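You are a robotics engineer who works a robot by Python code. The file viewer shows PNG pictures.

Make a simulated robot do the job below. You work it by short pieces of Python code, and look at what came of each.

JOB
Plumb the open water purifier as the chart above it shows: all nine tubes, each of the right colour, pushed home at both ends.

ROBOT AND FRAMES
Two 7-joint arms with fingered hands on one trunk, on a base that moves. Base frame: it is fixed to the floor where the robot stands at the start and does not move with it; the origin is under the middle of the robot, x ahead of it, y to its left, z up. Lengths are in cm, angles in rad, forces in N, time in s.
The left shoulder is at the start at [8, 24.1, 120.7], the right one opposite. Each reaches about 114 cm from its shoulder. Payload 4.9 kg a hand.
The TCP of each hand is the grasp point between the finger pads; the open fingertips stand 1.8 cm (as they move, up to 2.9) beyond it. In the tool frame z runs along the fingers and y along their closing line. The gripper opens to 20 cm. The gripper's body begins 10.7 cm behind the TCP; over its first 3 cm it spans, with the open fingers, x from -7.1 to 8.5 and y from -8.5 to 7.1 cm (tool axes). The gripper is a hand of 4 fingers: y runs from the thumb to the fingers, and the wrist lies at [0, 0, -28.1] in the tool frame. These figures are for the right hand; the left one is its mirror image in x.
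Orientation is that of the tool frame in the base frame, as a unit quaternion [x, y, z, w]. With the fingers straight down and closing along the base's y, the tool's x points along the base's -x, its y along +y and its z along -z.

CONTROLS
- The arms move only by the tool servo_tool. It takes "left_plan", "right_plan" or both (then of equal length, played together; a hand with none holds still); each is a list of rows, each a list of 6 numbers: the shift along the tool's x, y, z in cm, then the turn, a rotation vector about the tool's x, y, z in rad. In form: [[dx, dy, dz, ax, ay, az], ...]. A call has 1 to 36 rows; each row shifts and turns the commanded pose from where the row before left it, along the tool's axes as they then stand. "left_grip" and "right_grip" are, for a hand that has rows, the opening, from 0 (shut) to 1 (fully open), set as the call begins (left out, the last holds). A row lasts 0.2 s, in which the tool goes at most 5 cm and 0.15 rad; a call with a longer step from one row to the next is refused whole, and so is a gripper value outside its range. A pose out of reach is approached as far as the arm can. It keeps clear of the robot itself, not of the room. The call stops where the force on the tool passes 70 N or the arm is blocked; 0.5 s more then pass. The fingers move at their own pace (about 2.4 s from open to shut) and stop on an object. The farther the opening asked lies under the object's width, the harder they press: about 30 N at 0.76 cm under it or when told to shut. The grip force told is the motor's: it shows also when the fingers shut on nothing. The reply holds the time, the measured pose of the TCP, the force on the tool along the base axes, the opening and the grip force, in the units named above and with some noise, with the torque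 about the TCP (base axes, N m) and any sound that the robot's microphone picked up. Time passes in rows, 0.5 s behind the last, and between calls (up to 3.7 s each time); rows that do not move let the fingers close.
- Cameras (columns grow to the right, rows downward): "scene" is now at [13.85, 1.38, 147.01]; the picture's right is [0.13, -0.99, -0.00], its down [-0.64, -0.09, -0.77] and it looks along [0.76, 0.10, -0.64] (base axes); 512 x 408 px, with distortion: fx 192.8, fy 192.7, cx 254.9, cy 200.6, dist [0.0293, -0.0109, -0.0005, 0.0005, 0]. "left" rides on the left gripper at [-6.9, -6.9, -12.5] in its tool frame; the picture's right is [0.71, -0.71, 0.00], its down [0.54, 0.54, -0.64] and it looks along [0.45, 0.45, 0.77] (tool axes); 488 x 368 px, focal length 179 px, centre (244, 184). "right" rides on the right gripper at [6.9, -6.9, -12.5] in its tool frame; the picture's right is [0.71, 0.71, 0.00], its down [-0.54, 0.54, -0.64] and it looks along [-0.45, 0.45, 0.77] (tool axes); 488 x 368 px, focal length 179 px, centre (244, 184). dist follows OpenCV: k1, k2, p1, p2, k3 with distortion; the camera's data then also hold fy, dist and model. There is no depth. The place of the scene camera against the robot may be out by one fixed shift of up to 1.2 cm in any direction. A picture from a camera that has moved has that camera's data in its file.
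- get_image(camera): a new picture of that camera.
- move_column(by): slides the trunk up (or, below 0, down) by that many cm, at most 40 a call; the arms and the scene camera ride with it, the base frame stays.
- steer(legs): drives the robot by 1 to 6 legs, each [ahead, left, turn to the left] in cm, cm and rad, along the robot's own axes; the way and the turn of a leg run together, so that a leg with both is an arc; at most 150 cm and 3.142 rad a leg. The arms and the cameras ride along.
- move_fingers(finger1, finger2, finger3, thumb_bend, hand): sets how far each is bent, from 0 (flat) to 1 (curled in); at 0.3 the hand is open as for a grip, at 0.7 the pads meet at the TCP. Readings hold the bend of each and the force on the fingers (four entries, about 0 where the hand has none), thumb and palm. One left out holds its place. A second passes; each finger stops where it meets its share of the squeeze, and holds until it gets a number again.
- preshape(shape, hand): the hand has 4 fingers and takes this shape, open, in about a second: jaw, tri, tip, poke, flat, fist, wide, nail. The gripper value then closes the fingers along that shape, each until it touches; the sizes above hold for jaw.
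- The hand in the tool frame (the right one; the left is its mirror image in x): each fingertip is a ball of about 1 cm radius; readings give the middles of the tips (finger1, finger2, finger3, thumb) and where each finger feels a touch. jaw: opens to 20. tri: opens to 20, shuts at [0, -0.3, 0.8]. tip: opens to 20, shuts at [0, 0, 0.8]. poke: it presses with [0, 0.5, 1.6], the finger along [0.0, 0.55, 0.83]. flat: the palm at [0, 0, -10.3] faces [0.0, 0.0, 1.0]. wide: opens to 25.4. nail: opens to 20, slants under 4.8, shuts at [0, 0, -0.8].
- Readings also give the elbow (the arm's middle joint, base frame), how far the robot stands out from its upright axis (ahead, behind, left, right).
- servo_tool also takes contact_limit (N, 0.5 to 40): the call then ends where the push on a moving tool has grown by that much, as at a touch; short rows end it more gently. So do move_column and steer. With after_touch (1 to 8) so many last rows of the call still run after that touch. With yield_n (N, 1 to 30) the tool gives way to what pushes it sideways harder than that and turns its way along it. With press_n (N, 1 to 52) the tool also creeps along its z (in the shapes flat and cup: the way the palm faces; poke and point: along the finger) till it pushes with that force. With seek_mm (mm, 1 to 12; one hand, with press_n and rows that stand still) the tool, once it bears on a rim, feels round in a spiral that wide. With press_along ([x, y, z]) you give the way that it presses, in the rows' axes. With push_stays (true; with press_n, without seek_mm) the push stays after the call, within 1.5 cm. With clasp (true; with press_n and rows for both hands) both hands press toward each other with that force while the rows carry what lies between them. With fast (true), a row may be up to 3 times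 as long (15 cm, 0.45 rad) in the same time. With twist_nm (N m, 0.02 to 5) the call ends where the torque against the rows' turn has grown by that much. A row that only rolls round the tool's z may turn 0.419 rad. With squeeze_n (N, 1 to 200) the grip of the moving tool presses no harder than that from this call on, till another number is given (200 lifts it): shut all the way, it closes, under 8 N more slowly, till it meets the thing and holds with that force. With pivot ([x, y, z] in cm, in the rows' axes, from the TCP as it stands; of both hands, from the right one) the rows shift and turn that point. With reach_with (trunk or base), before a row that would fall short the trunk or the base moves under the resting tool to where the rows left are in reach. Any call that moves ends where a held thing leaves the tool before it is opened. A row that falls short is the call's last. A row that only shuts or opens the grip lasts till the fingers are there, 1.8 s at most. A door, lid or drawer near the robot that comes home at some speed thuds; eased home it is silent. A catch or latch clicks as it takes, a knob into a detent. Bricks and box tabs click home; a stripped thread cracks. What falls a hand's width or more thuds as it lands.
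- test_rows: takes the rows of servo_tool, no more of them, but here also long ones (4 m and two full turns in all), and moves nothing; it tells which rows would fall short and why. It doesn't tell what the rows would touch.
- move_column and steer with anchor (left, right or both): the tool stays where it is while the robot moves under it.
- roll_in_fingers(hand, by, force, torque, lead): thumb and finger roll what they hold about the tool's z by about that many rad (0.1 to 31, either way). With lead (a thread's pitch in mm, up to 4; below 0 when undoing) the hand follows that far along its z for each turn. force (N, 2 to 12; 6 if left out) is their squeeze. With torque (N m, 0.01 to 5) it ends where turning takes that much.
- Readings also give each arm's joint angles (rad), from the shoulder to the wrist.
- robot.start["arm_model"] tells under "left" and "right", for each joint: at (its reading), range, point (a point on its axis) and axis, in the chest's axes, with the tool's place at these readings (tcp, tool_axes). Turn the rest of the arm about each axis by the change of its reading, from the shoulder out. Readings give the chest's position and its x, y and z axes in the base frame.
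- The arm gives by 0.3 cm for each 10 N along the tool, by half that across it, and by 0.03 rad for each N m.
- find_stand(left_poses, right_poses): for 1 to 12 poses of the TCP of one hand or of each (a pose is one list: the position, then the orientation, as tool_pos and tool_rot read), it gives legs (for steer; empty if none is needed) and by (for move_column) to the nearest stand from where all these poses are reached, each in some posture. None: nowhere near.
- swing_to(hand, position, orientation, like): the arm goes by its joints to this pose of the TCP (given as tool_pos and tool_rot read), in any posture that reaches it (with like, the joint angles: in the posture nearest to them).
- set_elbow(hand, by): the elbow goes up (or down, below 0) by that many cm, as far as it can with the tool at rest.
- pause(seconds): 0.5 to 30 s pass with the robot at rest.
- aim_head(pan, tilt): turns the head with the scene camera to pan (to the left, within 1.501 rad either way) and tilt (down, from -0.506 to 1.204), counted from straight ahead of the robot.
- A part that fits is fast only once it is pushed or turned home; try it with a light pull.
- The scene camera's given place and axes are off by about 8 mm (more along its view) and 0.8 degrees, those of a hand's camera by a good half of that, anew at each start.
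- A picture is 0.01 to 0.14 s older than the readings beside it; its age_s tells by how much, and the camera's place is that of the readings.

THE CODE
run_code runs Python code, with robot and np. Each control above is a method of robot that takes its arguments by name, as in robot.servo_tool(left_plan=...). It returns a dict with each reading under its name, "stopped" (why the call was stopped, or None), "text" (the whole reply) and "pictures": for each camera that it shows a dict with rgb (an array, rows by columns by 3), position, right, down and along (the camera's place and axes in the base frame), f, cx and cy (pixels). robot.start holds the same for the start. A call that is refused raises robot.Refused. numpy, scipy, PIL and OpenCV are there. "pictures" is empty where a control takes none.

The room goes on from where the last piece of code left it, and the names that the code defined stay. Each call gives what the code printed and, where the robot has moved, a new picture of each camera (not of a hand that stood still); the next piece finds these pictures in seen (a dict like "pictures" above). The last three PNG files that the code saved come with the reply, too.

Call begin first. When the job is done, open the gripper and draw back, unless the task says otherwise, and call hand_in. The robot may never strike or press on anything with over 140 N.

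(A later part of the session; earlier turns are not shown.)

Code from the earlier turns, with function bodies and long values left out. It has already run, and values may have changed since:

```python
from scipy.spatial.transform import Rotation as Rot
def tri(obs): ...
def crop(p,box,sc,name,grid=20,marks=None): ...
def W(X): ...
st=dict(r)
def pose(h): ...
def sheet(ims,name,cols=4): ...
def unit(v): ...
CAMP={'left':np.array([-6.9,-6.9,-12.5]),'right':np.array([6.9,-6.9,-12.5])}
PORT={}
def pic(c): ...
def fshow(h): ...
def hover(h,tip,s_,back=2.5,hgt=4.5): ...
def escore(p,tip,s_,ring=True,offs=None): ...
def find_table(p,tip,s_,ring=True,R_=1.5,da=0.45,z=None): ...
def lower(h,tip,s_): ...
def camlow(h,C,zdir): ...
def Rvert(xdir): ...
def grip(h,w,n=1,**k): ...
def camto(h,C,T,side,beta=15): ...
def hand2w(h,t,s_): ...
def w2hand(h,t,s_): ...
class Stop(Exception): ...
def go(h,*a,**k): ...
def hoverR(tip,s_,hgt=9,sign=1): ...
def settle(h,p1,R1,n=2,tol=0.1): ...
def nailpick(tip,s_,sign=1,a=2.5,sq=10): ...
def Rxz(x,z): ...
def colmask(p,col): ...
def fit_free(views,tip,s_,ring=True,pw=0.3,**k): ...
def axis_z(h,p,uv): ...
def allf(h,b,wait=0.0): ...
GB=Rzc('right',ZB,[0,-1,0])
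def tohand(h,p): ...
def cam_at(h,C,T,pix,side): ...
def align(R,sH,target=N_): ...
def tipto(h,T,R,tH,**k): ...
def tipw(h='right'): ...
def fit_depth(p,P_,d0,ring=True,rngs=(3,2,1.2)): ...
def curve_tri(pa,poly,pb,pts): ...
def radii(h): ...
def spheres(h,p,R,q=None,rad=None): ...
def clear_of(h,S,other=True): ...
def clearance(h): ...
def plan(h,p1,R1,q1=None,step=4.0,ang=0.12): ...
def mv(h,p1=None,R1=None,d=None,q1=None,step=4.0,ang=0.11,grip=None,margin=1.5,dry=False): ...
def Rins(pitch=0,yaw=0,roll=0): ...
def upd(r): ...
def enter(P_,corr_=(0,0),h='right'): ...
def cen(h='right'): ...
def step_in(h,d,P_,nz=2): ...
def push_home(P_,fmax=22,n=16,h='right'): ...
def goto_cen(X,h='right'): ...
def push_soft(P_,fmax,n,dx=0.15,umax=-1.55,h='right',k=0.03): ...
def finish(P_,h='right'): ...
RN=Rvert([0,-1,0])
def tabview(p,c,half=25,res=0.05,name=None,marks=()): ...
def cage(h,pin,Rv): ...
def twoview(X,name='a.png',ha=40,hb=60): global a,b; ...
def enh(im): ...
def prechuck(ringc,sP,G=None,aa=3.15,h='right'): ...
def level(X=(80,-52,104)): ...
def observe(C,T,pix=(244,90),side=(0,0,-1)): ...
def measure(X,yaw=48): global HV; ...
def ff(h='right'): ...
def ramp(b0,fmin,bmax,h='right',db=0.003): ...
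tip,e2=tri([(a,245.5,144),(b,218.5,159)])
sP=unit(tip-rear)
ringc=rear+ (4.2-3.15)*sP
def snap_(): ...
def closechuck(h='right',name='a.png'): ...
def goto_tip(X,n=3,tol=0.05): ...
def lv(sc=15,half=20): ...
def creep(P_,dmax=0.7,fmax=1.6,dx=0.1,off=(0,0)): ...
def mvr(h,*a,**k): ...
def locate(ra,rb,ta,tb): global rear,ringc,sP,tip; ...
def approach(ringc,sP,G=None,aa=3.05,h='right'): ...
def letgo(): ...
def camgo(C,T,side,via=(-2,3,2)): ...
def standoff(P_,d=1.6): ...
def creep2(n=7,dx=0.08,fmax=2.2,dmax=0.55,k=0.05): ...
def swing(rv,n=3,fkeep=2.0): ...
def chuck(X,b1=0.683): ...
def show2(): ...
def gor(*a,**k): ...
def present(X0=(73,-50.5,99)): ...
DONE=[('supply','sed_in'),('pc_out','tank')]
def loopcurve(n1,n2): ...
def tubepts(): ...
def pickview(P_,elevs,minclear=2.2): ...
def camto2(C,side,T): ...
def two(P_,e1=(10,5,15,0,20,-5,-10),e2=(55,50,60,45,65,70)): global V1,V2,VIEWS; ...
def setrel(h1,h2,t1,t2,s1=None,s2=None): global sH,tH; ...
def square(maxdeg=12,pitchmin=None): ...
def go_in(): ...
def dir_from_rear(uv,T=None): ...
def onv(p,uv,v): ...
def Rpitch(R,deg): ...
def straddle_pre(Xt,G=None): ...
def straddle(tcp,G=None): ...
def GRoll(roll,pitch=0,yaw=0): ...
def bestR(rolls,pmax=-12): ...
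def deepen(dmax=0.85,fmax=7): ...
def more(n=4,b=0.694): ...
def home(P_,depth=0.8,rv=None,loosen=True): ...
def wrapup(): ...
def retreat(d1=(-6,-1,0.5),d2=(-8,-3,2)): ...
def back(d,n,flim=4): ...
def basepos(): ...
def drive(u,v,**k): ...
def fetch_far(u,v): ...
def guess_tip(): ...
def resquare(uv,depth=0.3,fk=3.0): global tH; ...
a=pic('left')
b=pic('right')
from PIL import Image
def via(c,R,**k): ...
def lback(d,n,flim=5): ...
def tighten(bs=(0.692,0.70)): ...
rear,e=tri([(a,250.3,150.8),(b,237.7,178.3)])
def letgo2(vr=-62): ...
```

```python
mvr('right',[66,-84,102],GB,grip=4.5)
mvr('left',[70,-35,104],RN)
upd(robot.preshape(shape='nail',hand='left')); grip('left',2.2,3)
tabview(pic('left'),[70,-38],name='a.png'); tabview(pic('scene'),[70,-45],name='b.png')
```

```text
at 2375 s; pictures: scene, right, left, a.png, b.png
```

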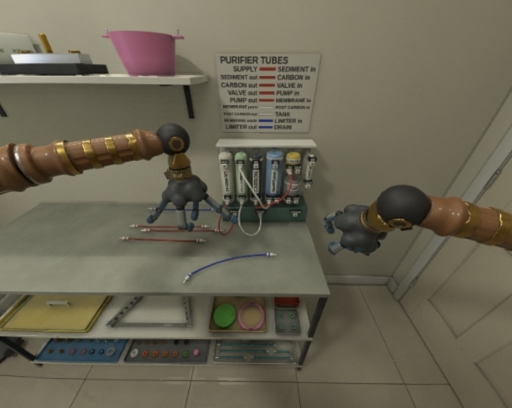

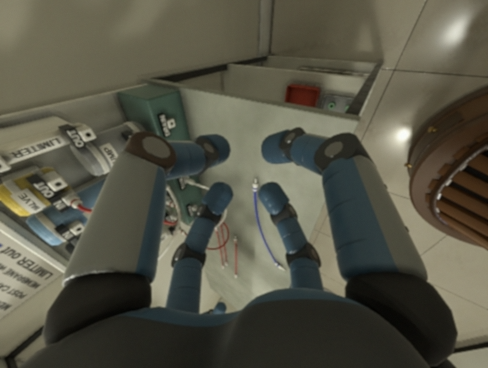

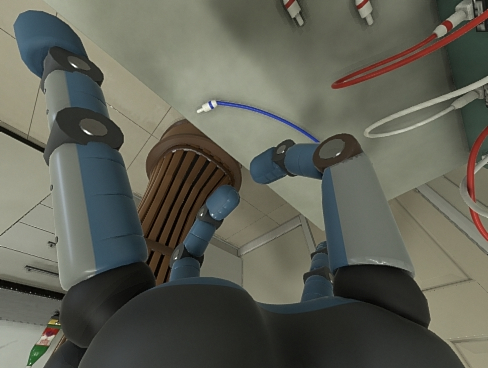

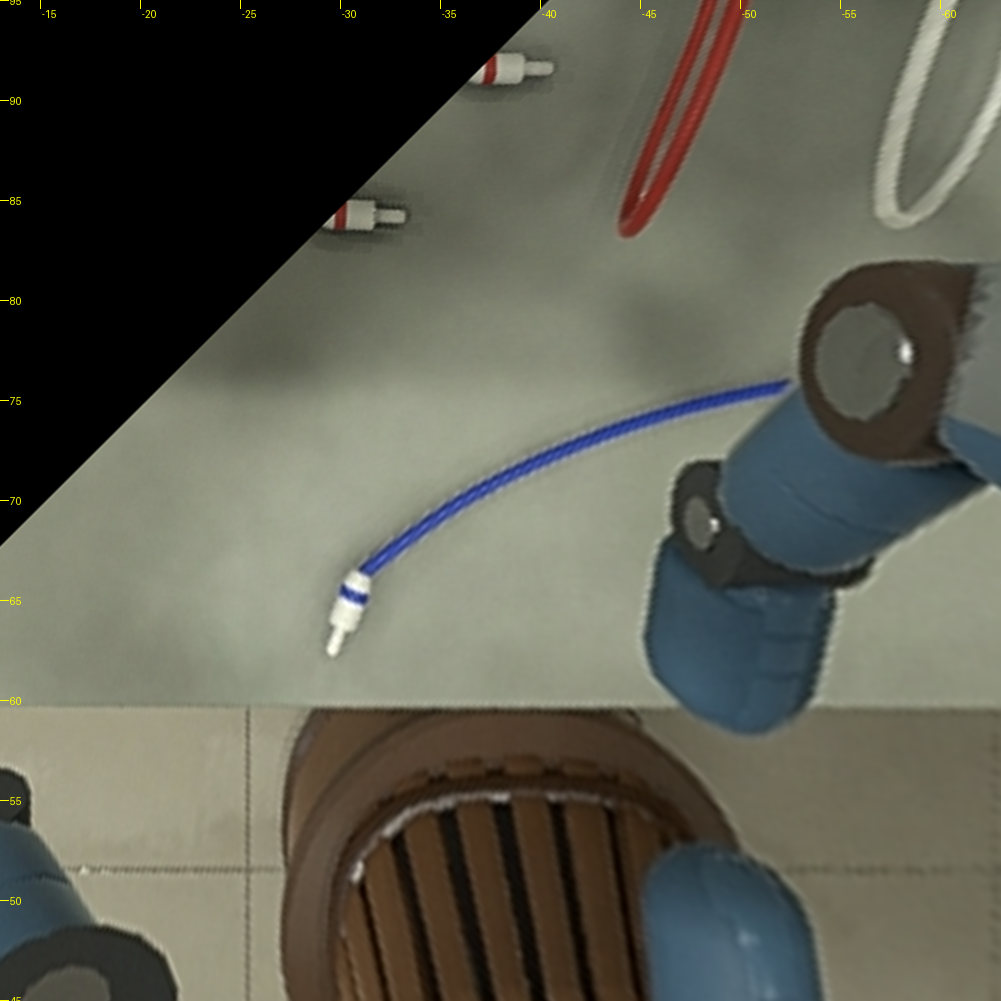

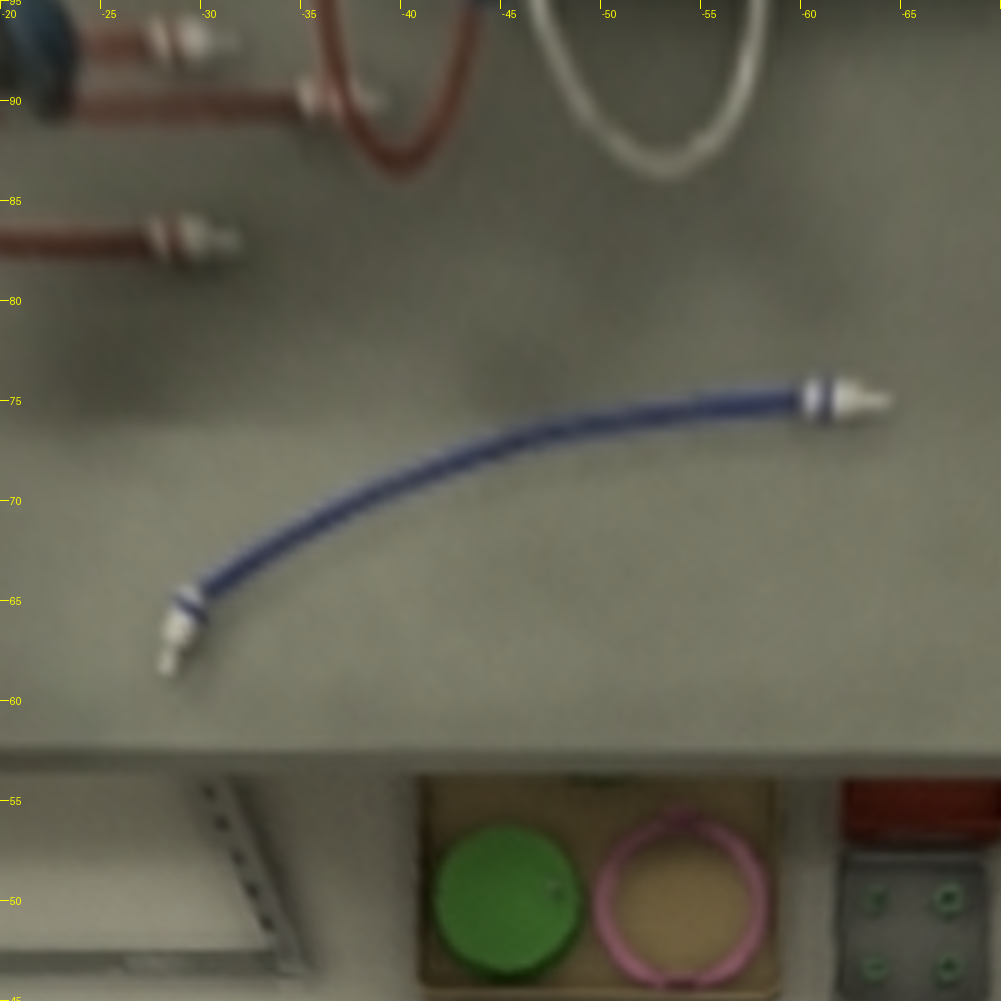

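```python
Rv=Rot.from_rotvec([0,0,np.radians(30)]).as_matrix()@RN
cage('left',[69.9,-35.9],Rv); i0=crop(pic('left'),(120,60,370,260),2,None,grid=40)
mvr('left',[72,-37,98],RN,step=2); i1=crop(pic('left'),(120,60,370,260),2,None,grid=40)
sheet([i0,i1],'b.png',2)
present(); twoview([72.8,-50,97.5],ha=25,hb=35)
```

```text
[ 69.88 -35.87  80.15]
[0.0, 0.72, 0.0, 0.6] [[-14.6, 0.05, -1.22], [-0.03, 2.14, -0.81], [14.5, -0.08, -1.27], [-0.01, -2.01, -0.81]] [0.1, 2.5, 0.1, 0.0, 2.1, 0.1] 2.24 {'left_touch': [None, [-0.02, 2.11, 0.12], None, [0.0, -1.94, 0.07]]}
[ 69.9  -35.9   80.22]
[0.11, 0.75, 0.11, 0.65] [[-13.87, 0.01, -0.79], [0.07, 0.89, -0.83], [13.71, -0.08, -0.64], [-0.07, -0.79, -0.77]] [2.0, 0.0, 1.3, 0.0, 0.0, 0.1] 0.01 {'left_touch': [[-13.88, 0.03, 0.18], None, [13.73, 0.01, 0.26], None]}
[0.26, 0.75, 0.26, 0.65] [[-11.65, 0.01, 0.55], [0.07, 0.89, -0.83], [11.59, -0.06, 0.6], [-0.07, -0.79, -0.77]] [0.0, 0.0, 0.0, 0.1, 0.1, 0.0] 0.01 {}
at 2399 s; pictures: scene, right, left, b.png, a.png
```

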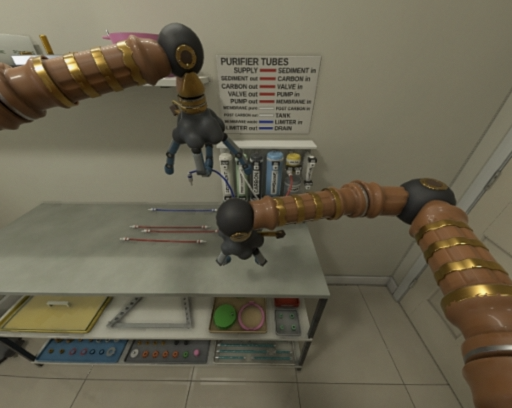

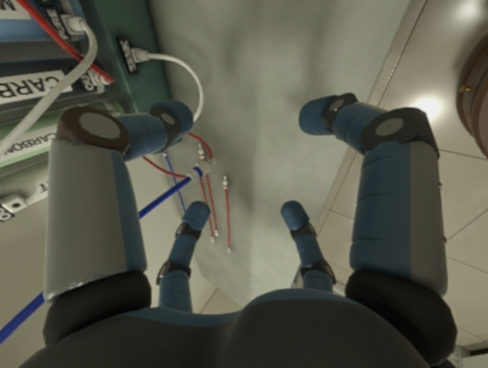

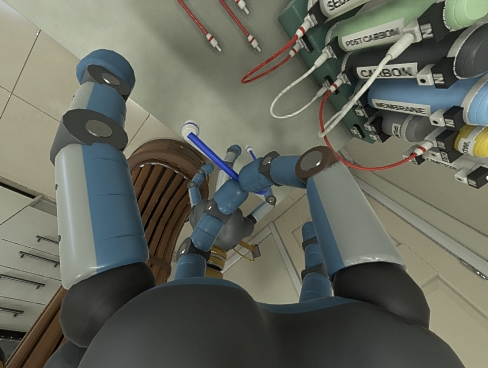

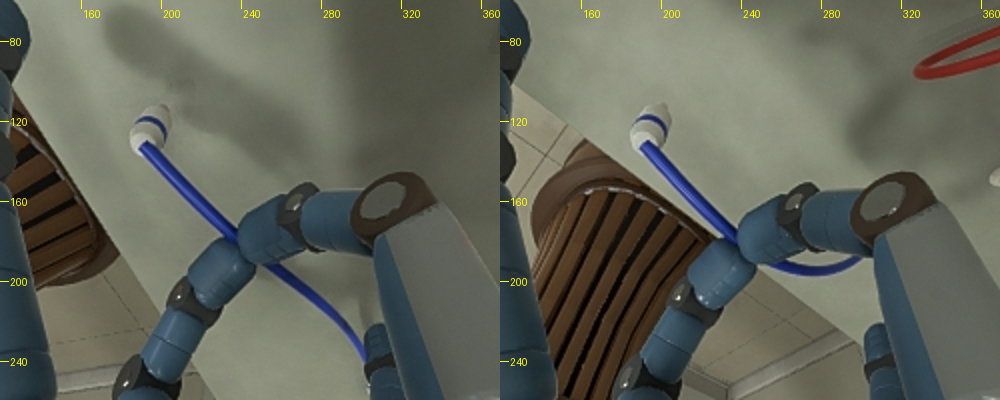

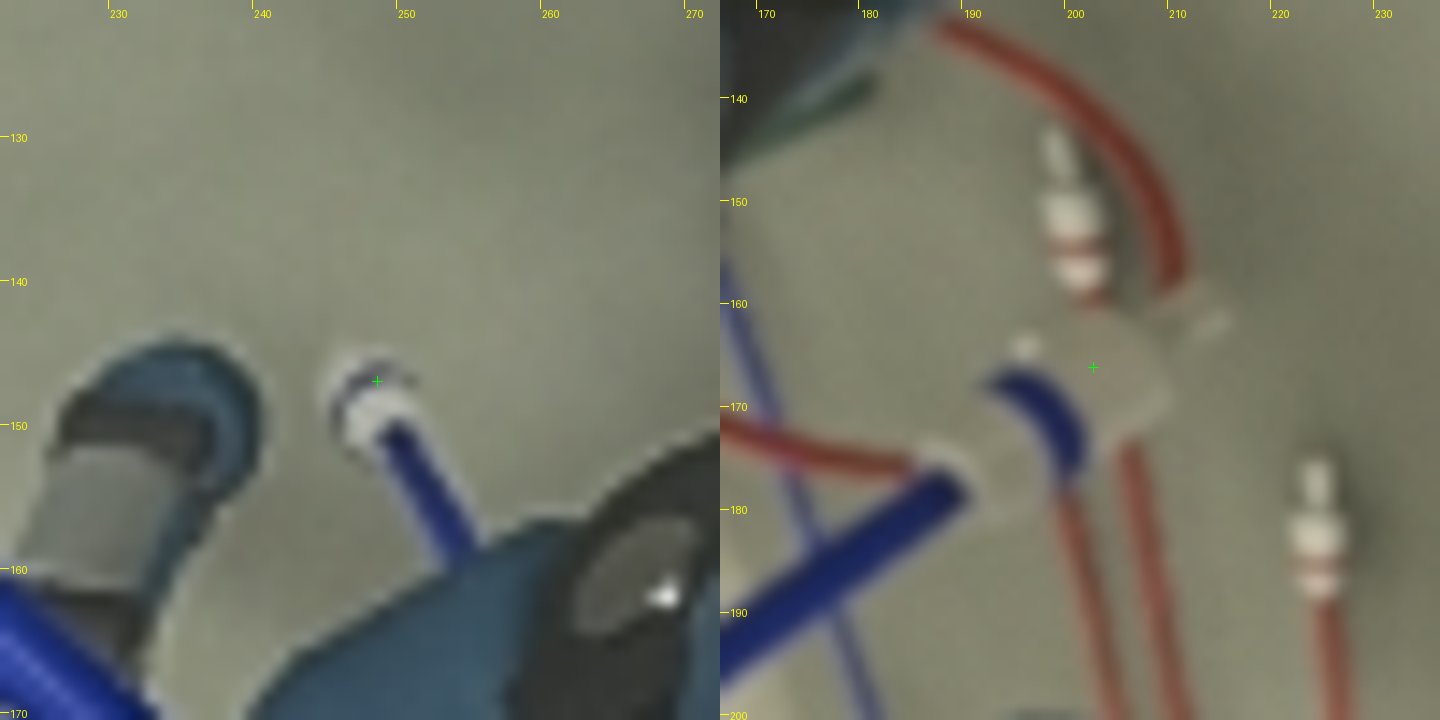

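```python
locate((249.8,151.0),(188.0,177.8),(247.0,145.5),(213.8,160.5))
if abs(np.linalg.norm(rear-tip)-4.2)<0.5: approach(ringc,sP,aa=3.22)
```

```text
[ 72.61 -49.94  99.95] [array([ 0.3, -0. ]), array([0.6, 0.5])] [ 72.58 -50.01  95.86] [array([-0.2,  0. ]), array([-0.4, -0.3])] 4.0851656570324515
[-0.01 -0.02 -1.  ] [ 72.6  -49.96  98.9 ]
[ 72.75 -49.89  98.96]
at 2405 s; pictures: scene, right, b.png, a.png
```

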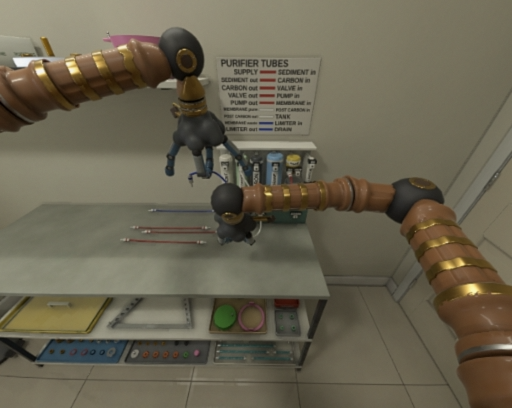

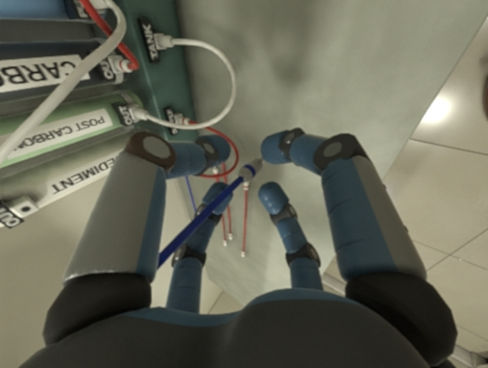

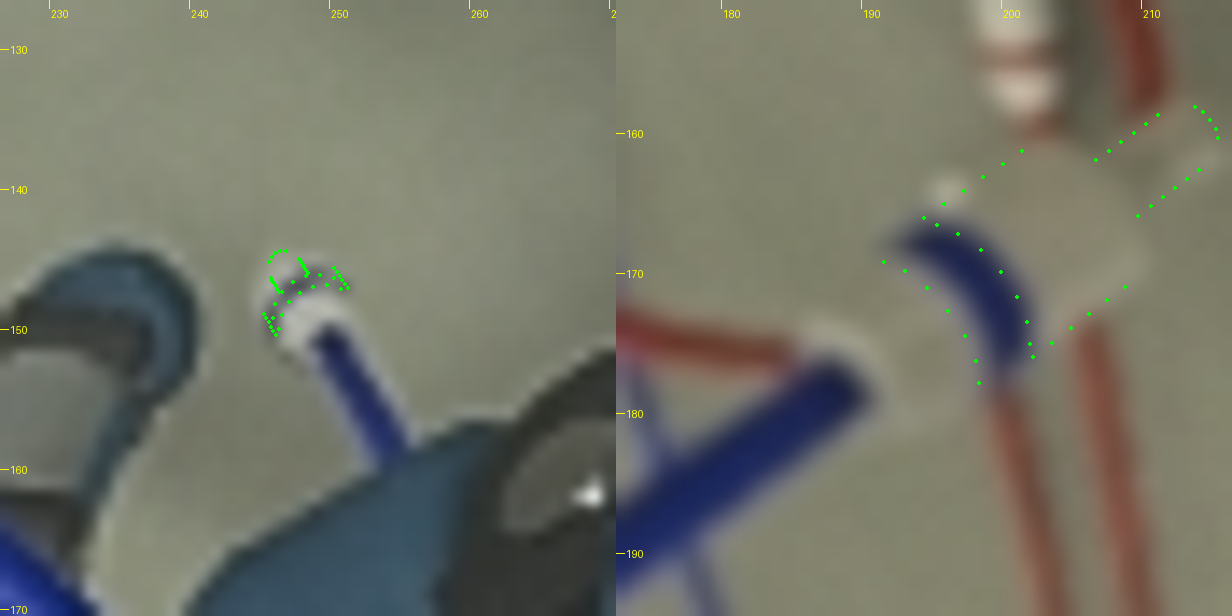

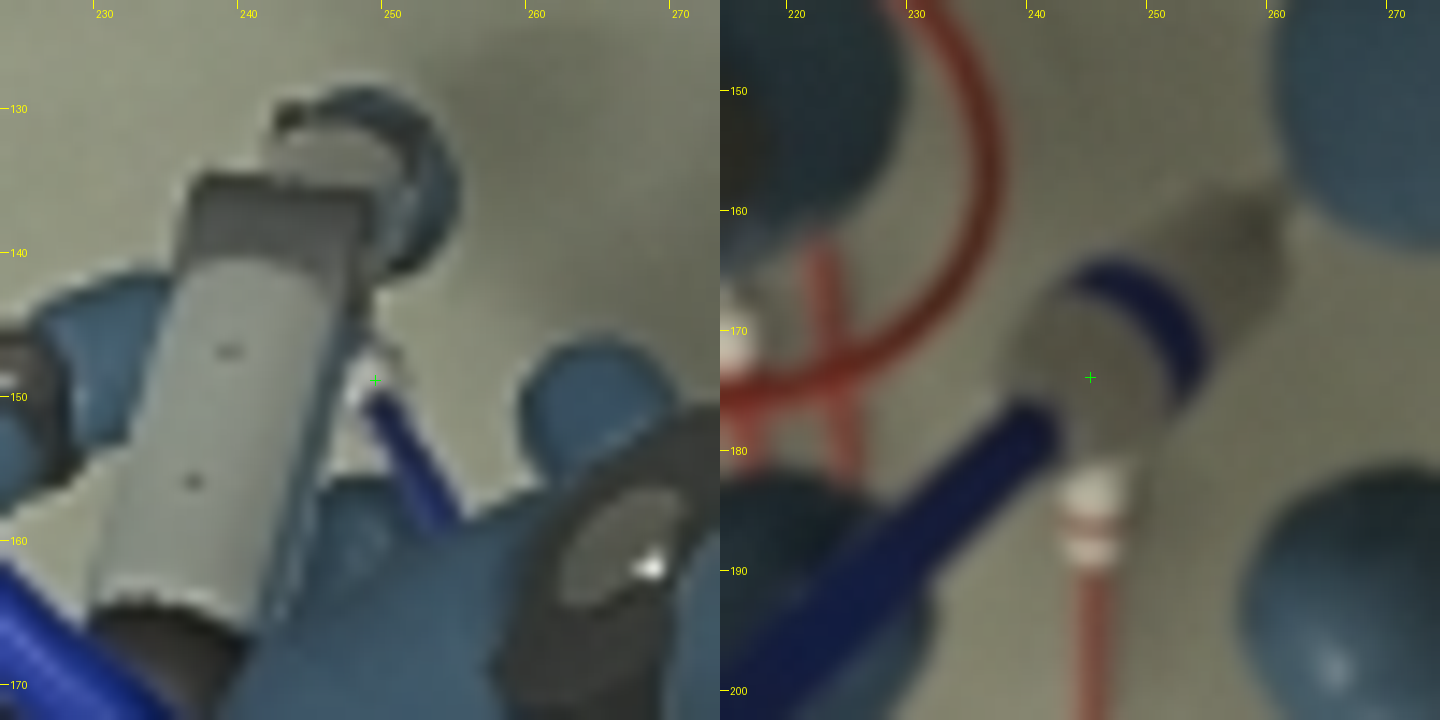

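```python
chuck(cen()+np.array([-0.08,0,-0.03]))
def held():
    if ff().mean()<0.6: raise Stop('plug lost')
def letgo3():
    c=cen(); print(c)
    seq=[('right',(71,-54,103)),('left',(75,-37,115)),('right',(71,-55,100)),('left',(76,-35,106)),('right',(71,-55,95)),('left',(76,-35,97)),('right',(71,-55,92)),('left',(76,-35,88))]
    for h,X in seq:
        if h=='right': mv('right',np.array(X)-GB@np.array([0,0,.85]),GB,step=1.5)
        else: mvr('left',X,RN,step=1.5)
        print(h,round(np.linalg.norm(cen()-pose('left')[0]),1),ff()); held()
    i0=crop(pic('scene'),(130,160,330,310),3,None,grid=20)
    grip('left',3.5,3); mvr('left',d=[0,3,9],step=1.5); mvr('left',[74,-26,112],RN,step=2.5)
    upd(robot.preshape(shape='jaw',hand='left')); grip('left',1.0,4); fshow('right')
    sheet([i0,crop(pic('scene'),(130,160,330,310),3,None,grid=20),snap_()],'b.png',3)
if ff().min()>1.5: letgo3()
```

```text
[5.7 5.4 4.2 5.5] [1.42 1.57 1.53 1.44] [[0.77, 0.11, 1.08], [0.15, 0.94, 1.08], [-0.64, -0.09, 0.75], [-0.01, -0.72, 0.75]]
[5.7 5.3 4.2 5.5] [1.42 1.57 1.53 1.44] [[0.81, 0.13, 1.13], [0.03, 0.84, 1.11], [-0.66, -0.03, 0.82], [-0.04, -0.8, 0.8]]
[ 72.75 -49.89  98.96]
right 23.4 [5.5 5.4 4.3 5.4]
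left 21.2 [5.5 5.5 4.3 5.5]
right 23.6 [5.6 5.4 4.3 5.5]
left 21.3 [5.6 5.4 4.3 5.5]
right 23.6 [5.7 5.4 4.4 5.5]
left 20.9 [5.8 5.5 4.3 5.5]
right 21.1 [5.6 5.4 4.2 5.5]
left 20.9 [5.8 5.5 4.1 5.5]
[0.68, 0.68, 0.67, 0.68] [[1.42, 0.0, 0.83], [-0.01, 1.57, 0.68], [-1.53, 0.01, 0.91], [0.0, -1.44, 0.78]] [5.7, 5.4, 4.1, 0.0, 5.5, 0.0] 0.64 {'right_touch': [[0.79, 0.06, 1.15], [0.09, 0.86, 1.08], [-0.85, -0.09, 0.73], [-0.01, -0.83, 0.81]]}
at 2436 s; pictures: scene, right, left, a.png, b.png
```

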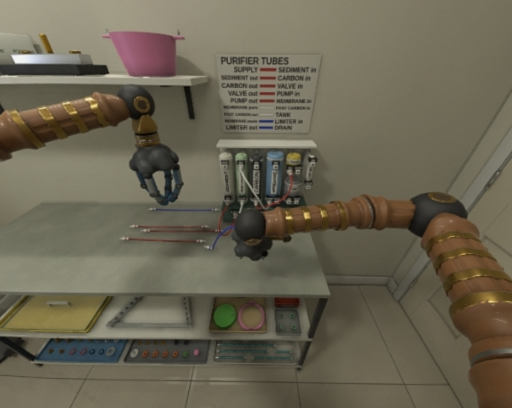

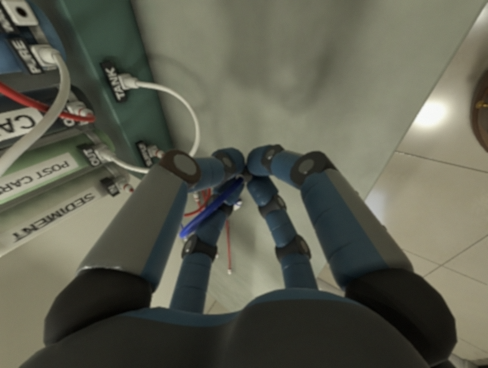

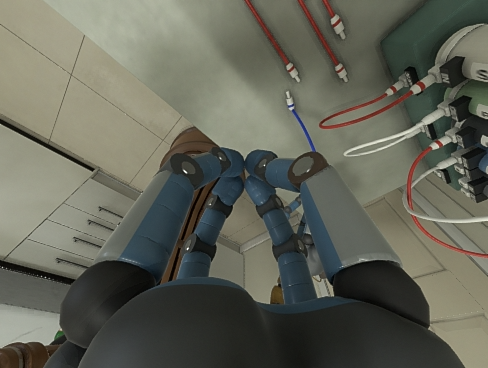

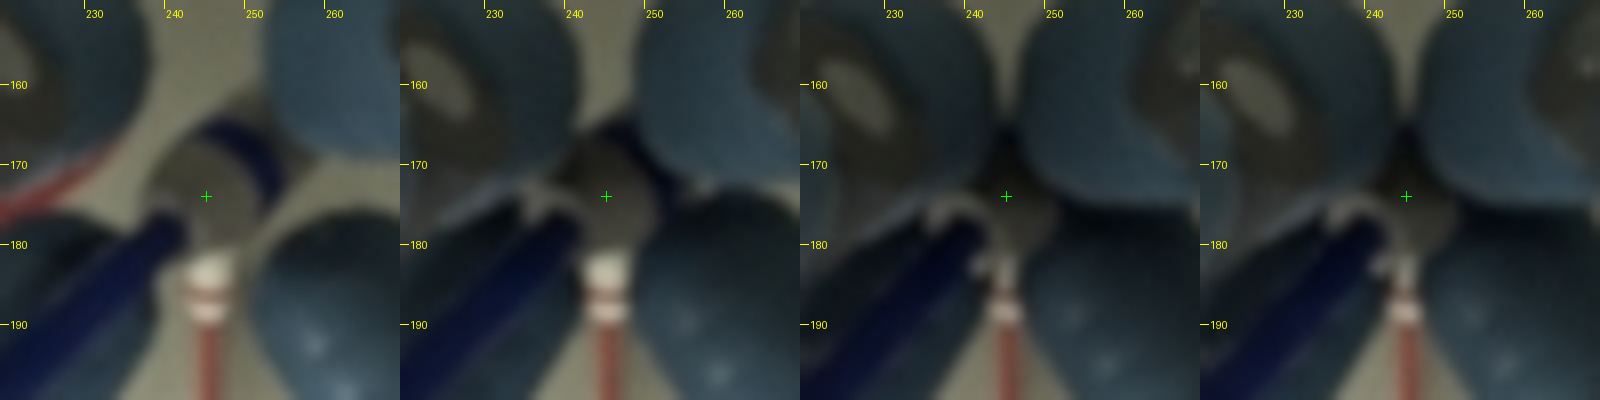

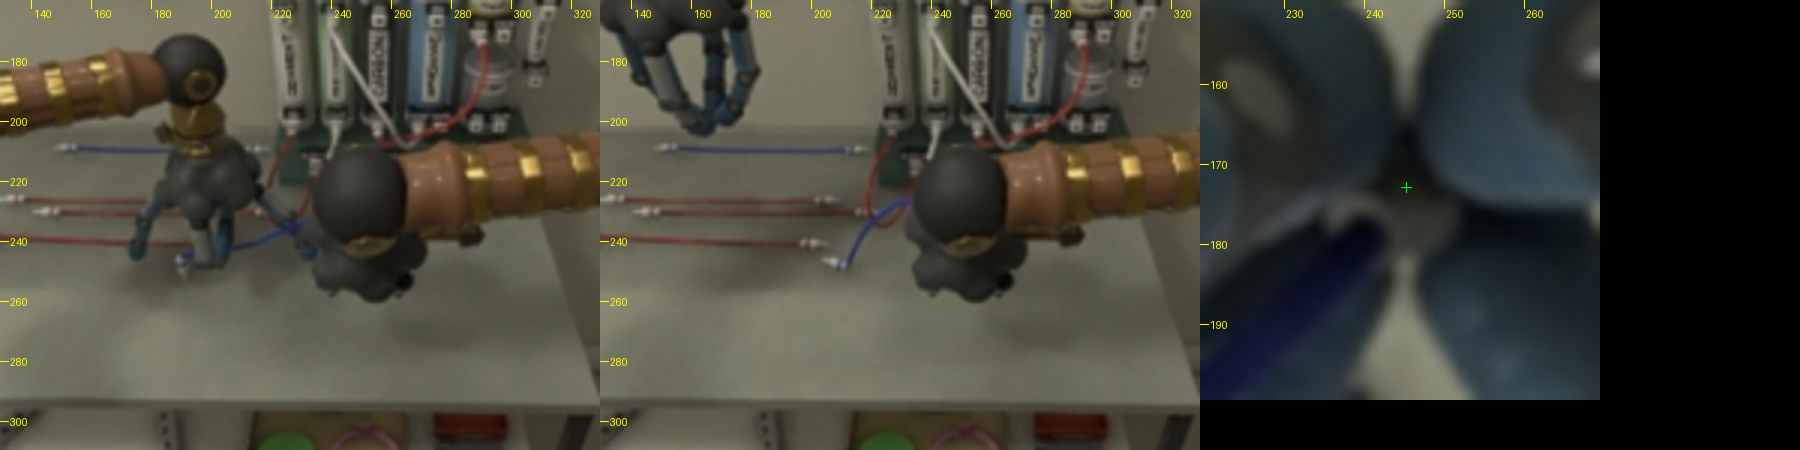

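```python
def via(c,R,**k):
    mv('right',np.array(c,float)-R@np.array([0,0,0.85]),R,step=1.5,ang=0.09,**k); upd(robot.pause(seconds=0.5))
    F=W(st.get('right_mean force',st['right_wrist_force'])); print(cen(),F,ff(),radii('right'))
    if np.linalg.norm(F)>2.5 or ff().mean()<1.0: raise Stop('check')
    return crop(pic('right'),(100,30,390,270),1.7,None,grid=40)
ims=[via((68,-64,98),GB)]
ims.append(via((70,-72,97),GRoll(60,30,0)))
ims.append(via((78,-70,94),GRoll(20,0,12)))
P_=np.array(PORT['m_waste']); tH=np.array([0.7,0.6,4.0]); sH=unit(tH-np.array([0,0,.85])); GA_=bestR([15])[0]
ims.append(via(P_+[-2.2,0,-0.2]-GA_@(tH-np.array([0,0,.85])),GA_,margin=0.3)); print(tipw()-P_)
sheet(ims,'b.png',4)
```

```text
[ 67.93 -64.19  97.89] [ 0.08  0.23 -0.11] [5.7 5.4 4.2 5.5] [1.42 1.43 1.53 1.44]
[ 70.03 -71.88  96.97] [ 0.12 -0.   -0.22] [5.6 5.3 4.1 5.4] [1.42 1.43 1.53 1.44]
[ 77.99 -70.07  93.99] [ 0.2  -0.29 -0.02] [5.6 5.2 4.1 5.4] [1.42 1.43 1.53 1.44]
15 -3.1 [0.96 0.28 0.05] [1. 0. 0.]
[ 92.14 -66.42  93.69] [ 0.05 -0.21 -0.01] [5.5 5.3 4.  5.5] [1.42 1.43 1.53 1.44]
[-2.38  0.22 -0.36]
at 2452 s; pictures: scene, right, b.png
```

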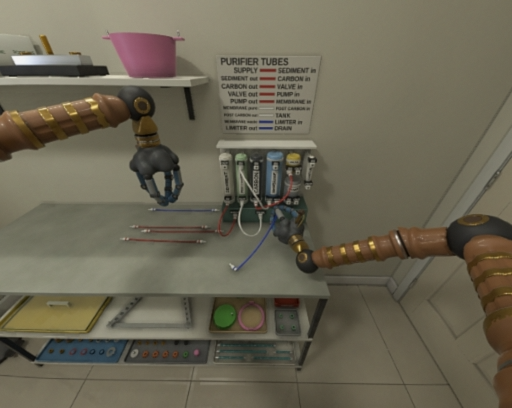

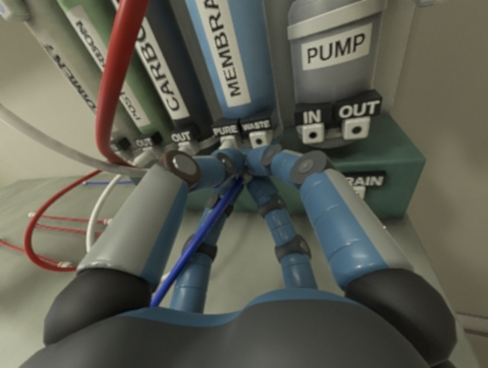

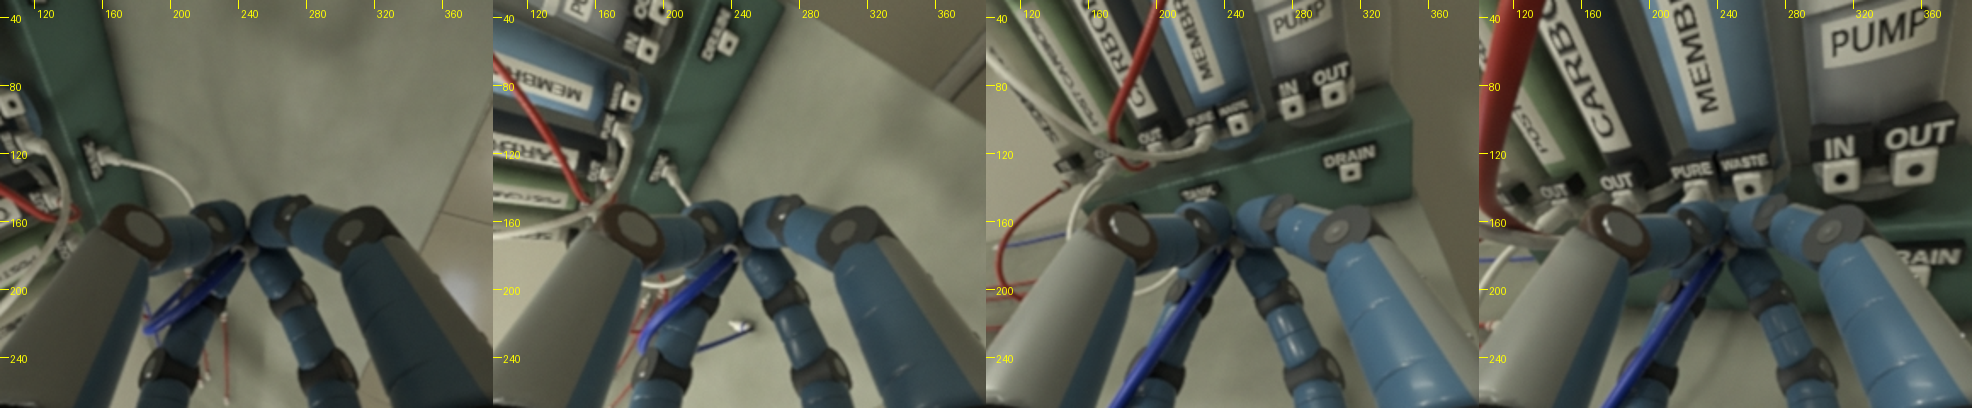

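```python
EXTRA=[]
def tubepts():
    L=[loopcurve(*d) for d in DONE]+[np.array(e) for e in EXTRA]
    return np.concatenate(L)
def hand_tube_clear(h,pL,RL,TP):
    d=min(np.linalg.norm(TP-(pL+RL@[0,0,z]),axis=1).min()-r for z,r in((0.8,2.5),(-3,5),(-7,7),(-12,7.5),(-18,5)))
    return min(d,np.linalg.norm(TP-(pL+RL@np.array(CAMP[h])),axis=1).min()-2.5)
def pickview(P_,elevs,minclear=2.2,dmin=2.5):
    TP=tubepts(); out=[]; T=P_+[-1,0,0]
    for el in elevs:
      for off in (16,20,24,28,33):
        for D in (26,29,32,35,38,42):
          for sx in (0,0.4,0.8,1.5):
            e=np.radians(el); o=np.radians(off); C=P_+D*np.array([-np.sin(o),np.cos(o)*np.cos(e),np.cos(o)*np.sin(e)])
            side=np.array([sx,0,0])+np.array([0,np.sin(e),-np.cos(e)])
            pL,RL=cam_at('left',C,T,(244,90),side); S=spheres('left',pL,RL); cl=clear_of('left',S)
            if min(cl.values())<minclear: continue
            if hand_tube_clear('left',pL,RL,TP)<dmin: continue
            los=9
            for Tq in (P_,P_+[-2.3,0,0]):
                d=unit(C-Tq); w=TP-Tq; s=w@d; m=s>0.5; los=min(los,(np.linalg.norm(w-s[:,None]*d,axis=1))[m].min() if m.any() else 9)
            out.append((D*0.1+abs(off-22)*0.05+sx*0.2+max(0,2.5-los)*2+list(elevs).index(el)*0.12,el,off,D,sx,round(los,1),C,side))
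    out.sort(key=lambda x:x[0])
    for o in out[:14]:
        pL,RL=cam_at('left',o[6],T,(244,90),o[7])
        try: plan('left',pL,RL,None,4.0,0.11)
        except Stop: continue
        print('view',o[1:6],pL); return o[6],o[7]
    raise Stop('no view')
def pathclear(h,p0,R0,p1,R1,TP):
    rv=Rot.from_matrix(R1@R0.T).as_rotvec()
    return min(hand_tube_clear(h,p0+(p1-p0)*s,Rot.from_rotvec(rv*s).as_matrix()@R0,TP) for s in np.linspace(0.1,1,10))
def camto2(C,side,T):
    pL,RL=cam_at('left',C,T,(244,90),side); p,R=pose('left'); TP=tubepts()
    if pathclear('left',p,R,pL,RL,TP)<1.5:
        for up in (4,8,12,16):
            mid=(p+pL)/2+np.array([-up*0.5,0,up]); Rm=Rot.from_rotvec(Rot.from_matrix(RL@R.T).as_rotvec()/2).as_matrix()@R
            if min(pathclear('left',p,R,mid,Rm,TP),pathclear('left',mid,Rm,pL,RL,TP))>1.5: break
        print('via',mid); mv('left',mid,Rm,step=2.5)
    mv('left',pL,RL,step=2.5)
    upd(robot.pause(seconds=0.5)); F=W(st['left_mean force'])
    if np.linalg.norm(F)>1.5: print('LEFT FORCE',F)
    return pic('left')
mvr('left',[76,-40,122],RN,step=3)
two(P_,e1=(45,50,40,55,35),e2=(95,100,90,105,85))
```

```text
view (50, 28, 29, 0, np.float64(2.6)) [ 90.51 -63.68 108.23]
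view (95, 20, 35, 0.4, np.float64(2.6)) [ 88.06 -74.65 111.96]
via [ 87.42 -68.89 113.93]
[0.68, 0.68, 0.67, 0.68] [[1.42, 0.0, 0.83], [-0.04, 1.43, 0.78], [-1.53, 0.01, 0.91], [0.0, -1.44, 0.78]] [5.5, 5.2, 4.1, 0.0, 5.5, 0.1] 0.63 {'right_touch': [[0.77, 0.11, 0.93], [0.0, 0.79, 1.15], [-0.82, -0.02, 0.82], [-0.04, -0.67, 0.77]]}
at 2462 s; pictures: scene, left, a.png
```

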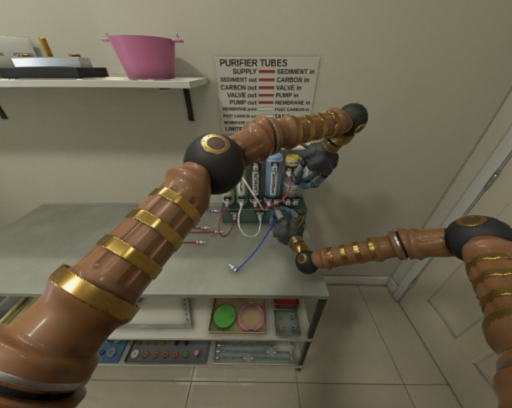

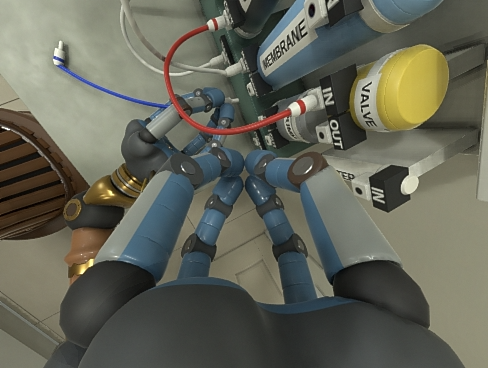

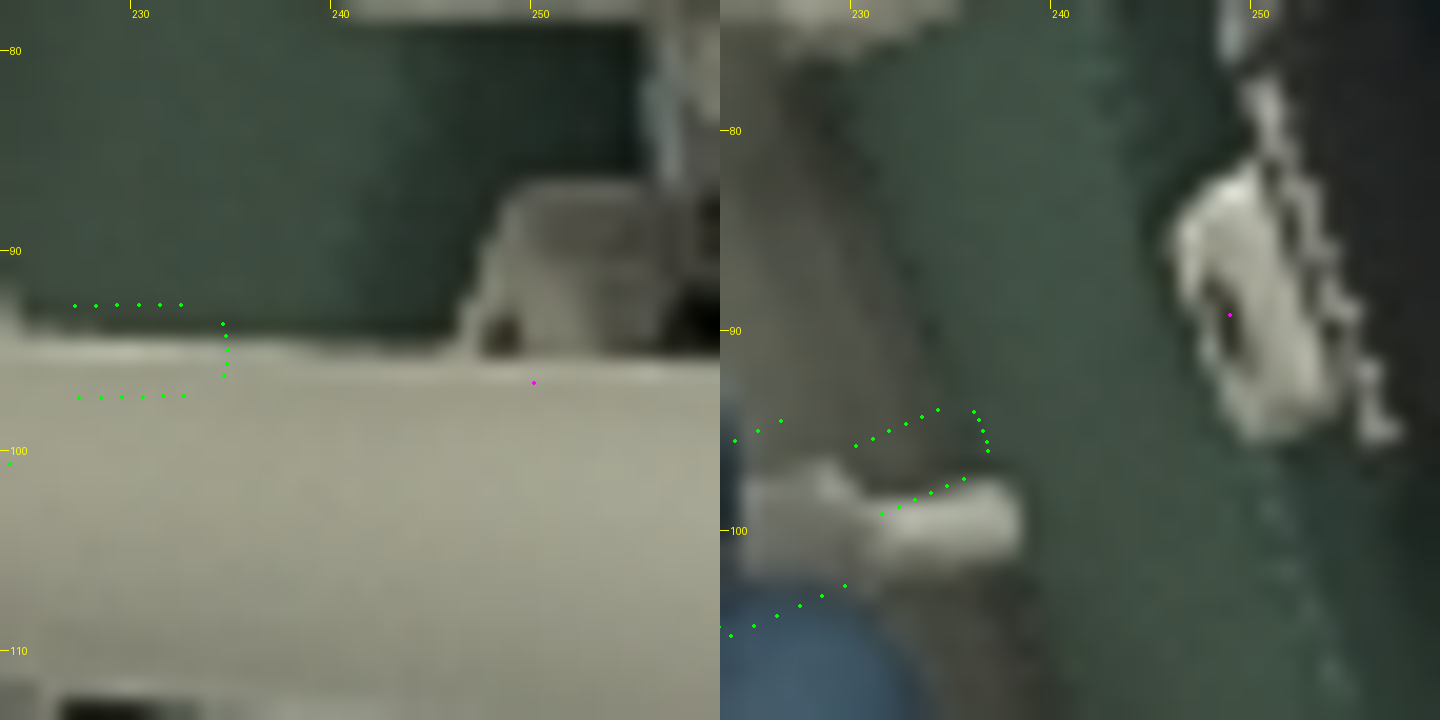

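```python
c1=pickview(P_,(60,63,57,66)); V1=camto2(*c1,P_+[-1,0,0]); show2()
Image.fromarray(V1['rgb']).resize((976,736),Image.LANCZOS).save('b.png')
```

```text
view (60, 24, 32, 0, np.float64(3.3)) [ 90.23 -64.58 111.32]
via [ 87.03 -69.6  115.64]
[0.68, 0.68, 0.67, 0.68] [[1.42, 0.0, 0.83], [-0.04, 1.43, 0.78], [-1.53, 0.01, 0.91], [0.0, -1.44, 0.78]] [5.5, 5.2, 4.1, 0.1, 5.3, 0.0] 0.63 {'right_touch': [[0.83, 0.07, 1.01], [0.04, 0.73, 1.11], [-0.8, -0.14, 0.81], [0.02, -0.7, 0.8]]}
at 2466 s; pictures: scene, left, a.png, b.png
```

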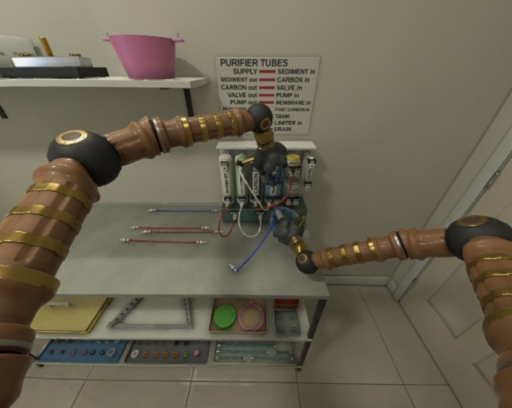

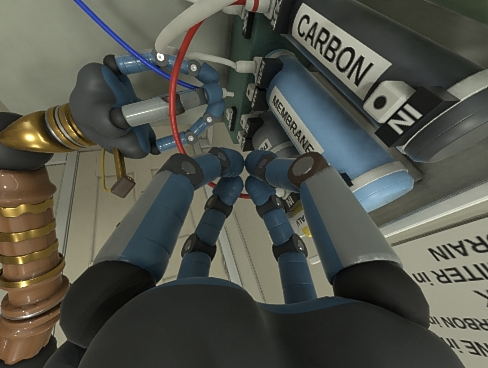

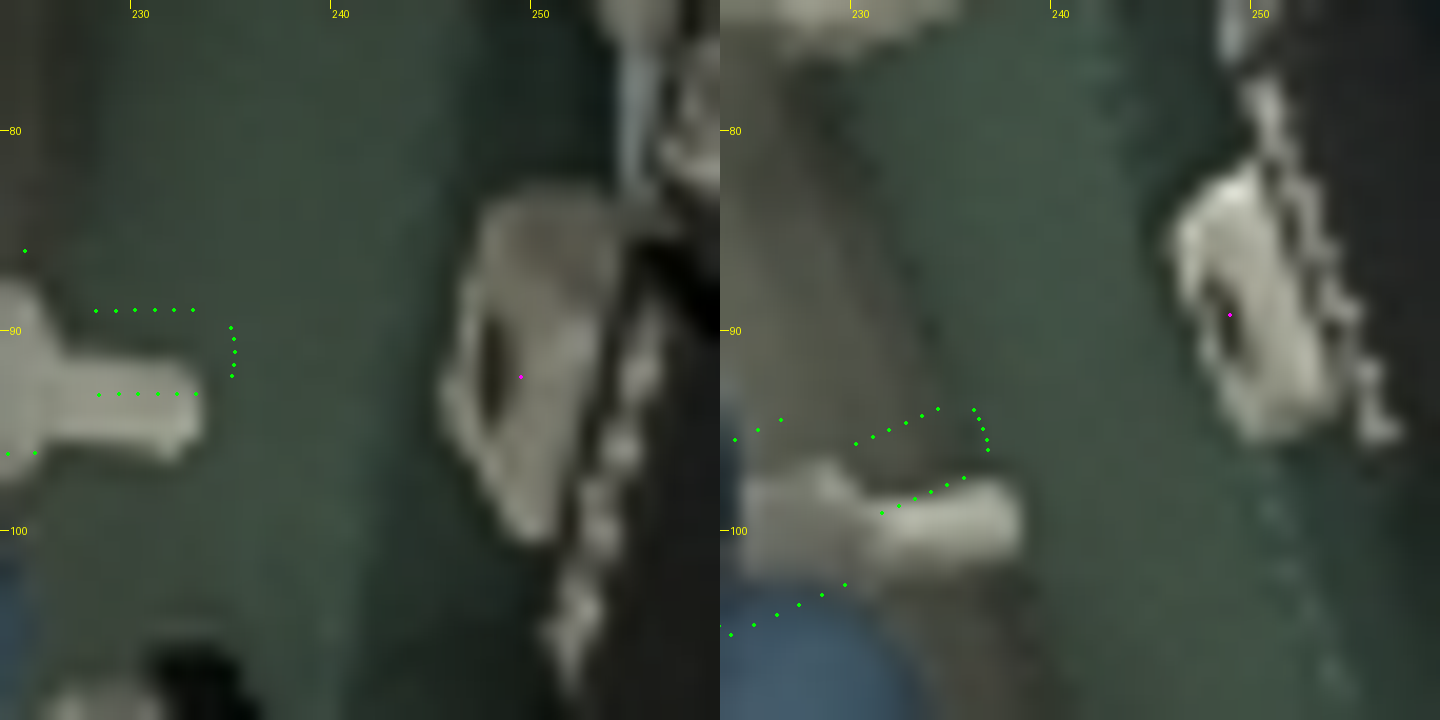

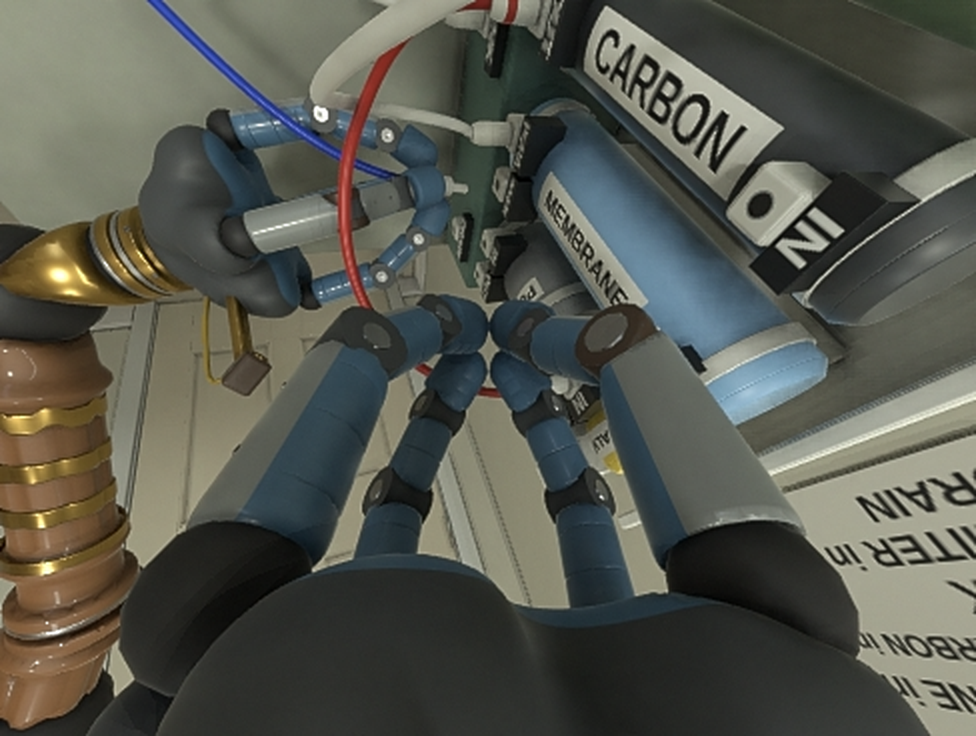

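```python
setrel((248.1,92.1),(248.65,89.6),(232.8,94.0),(237.9,99.5),(225.0,93.1),(230.4,99.9))
square(maxdeg=14,pitchmin=-0.15); goto_tip(P_+[-0.9,0,0],n=2); print(pose('right')[1][:,2],ff())
upd(robot.pause(seconds=0.5)); V1=pic('left'); V2=camto2(*VIEWS[1],P_+[-1,0,0]); show2()
```

```text
hole [-0.12 -0.04 -0.13] [array([0.5, 0. ]), array([-0.4,  0.3])] tip-hole [-2.27 -0.72 -0.7 ] [array([ 0.5, -0. ]), array([-0.4,  0.3])] model [-2.4  -0.02 -0.4 ]
dir [ 0.93 -0.26 -0.25] [array([ 0.8, -0. ]), array([-0.6,  0.4])] by centre [ 0.98 -0.2  -0.09]
[1.17 1.22 3.92] [0.31 0.43 0.85] [ 0.96 -0.23 -0.17]
tip [-0.79  0.03  0.03]
[0.87 0.46 0.18] [5.4 5.2 4.  5.4]
via [ 87.2  -69.6  115.64]
[0.68, 0.68, 0.67, 0.68] [[1.42, 0.0, 0.83], [-0.04, 1.43, 0.78], [-1.53, 0.01, 0.91], [0.0, -1.44, 0.78]] [5.4, 5.2, 4.1, 0.0, 5.5, 0.0] 0.63 {'right_touch': [[0.79, 0.11, 0.93], [0.0, 0.81, 1.06], [-0.74, -0.09, 0.82], [-0.05, -0.69, 0.9]]}
at 2474 s; pictures: scene, right, left, a.png
```

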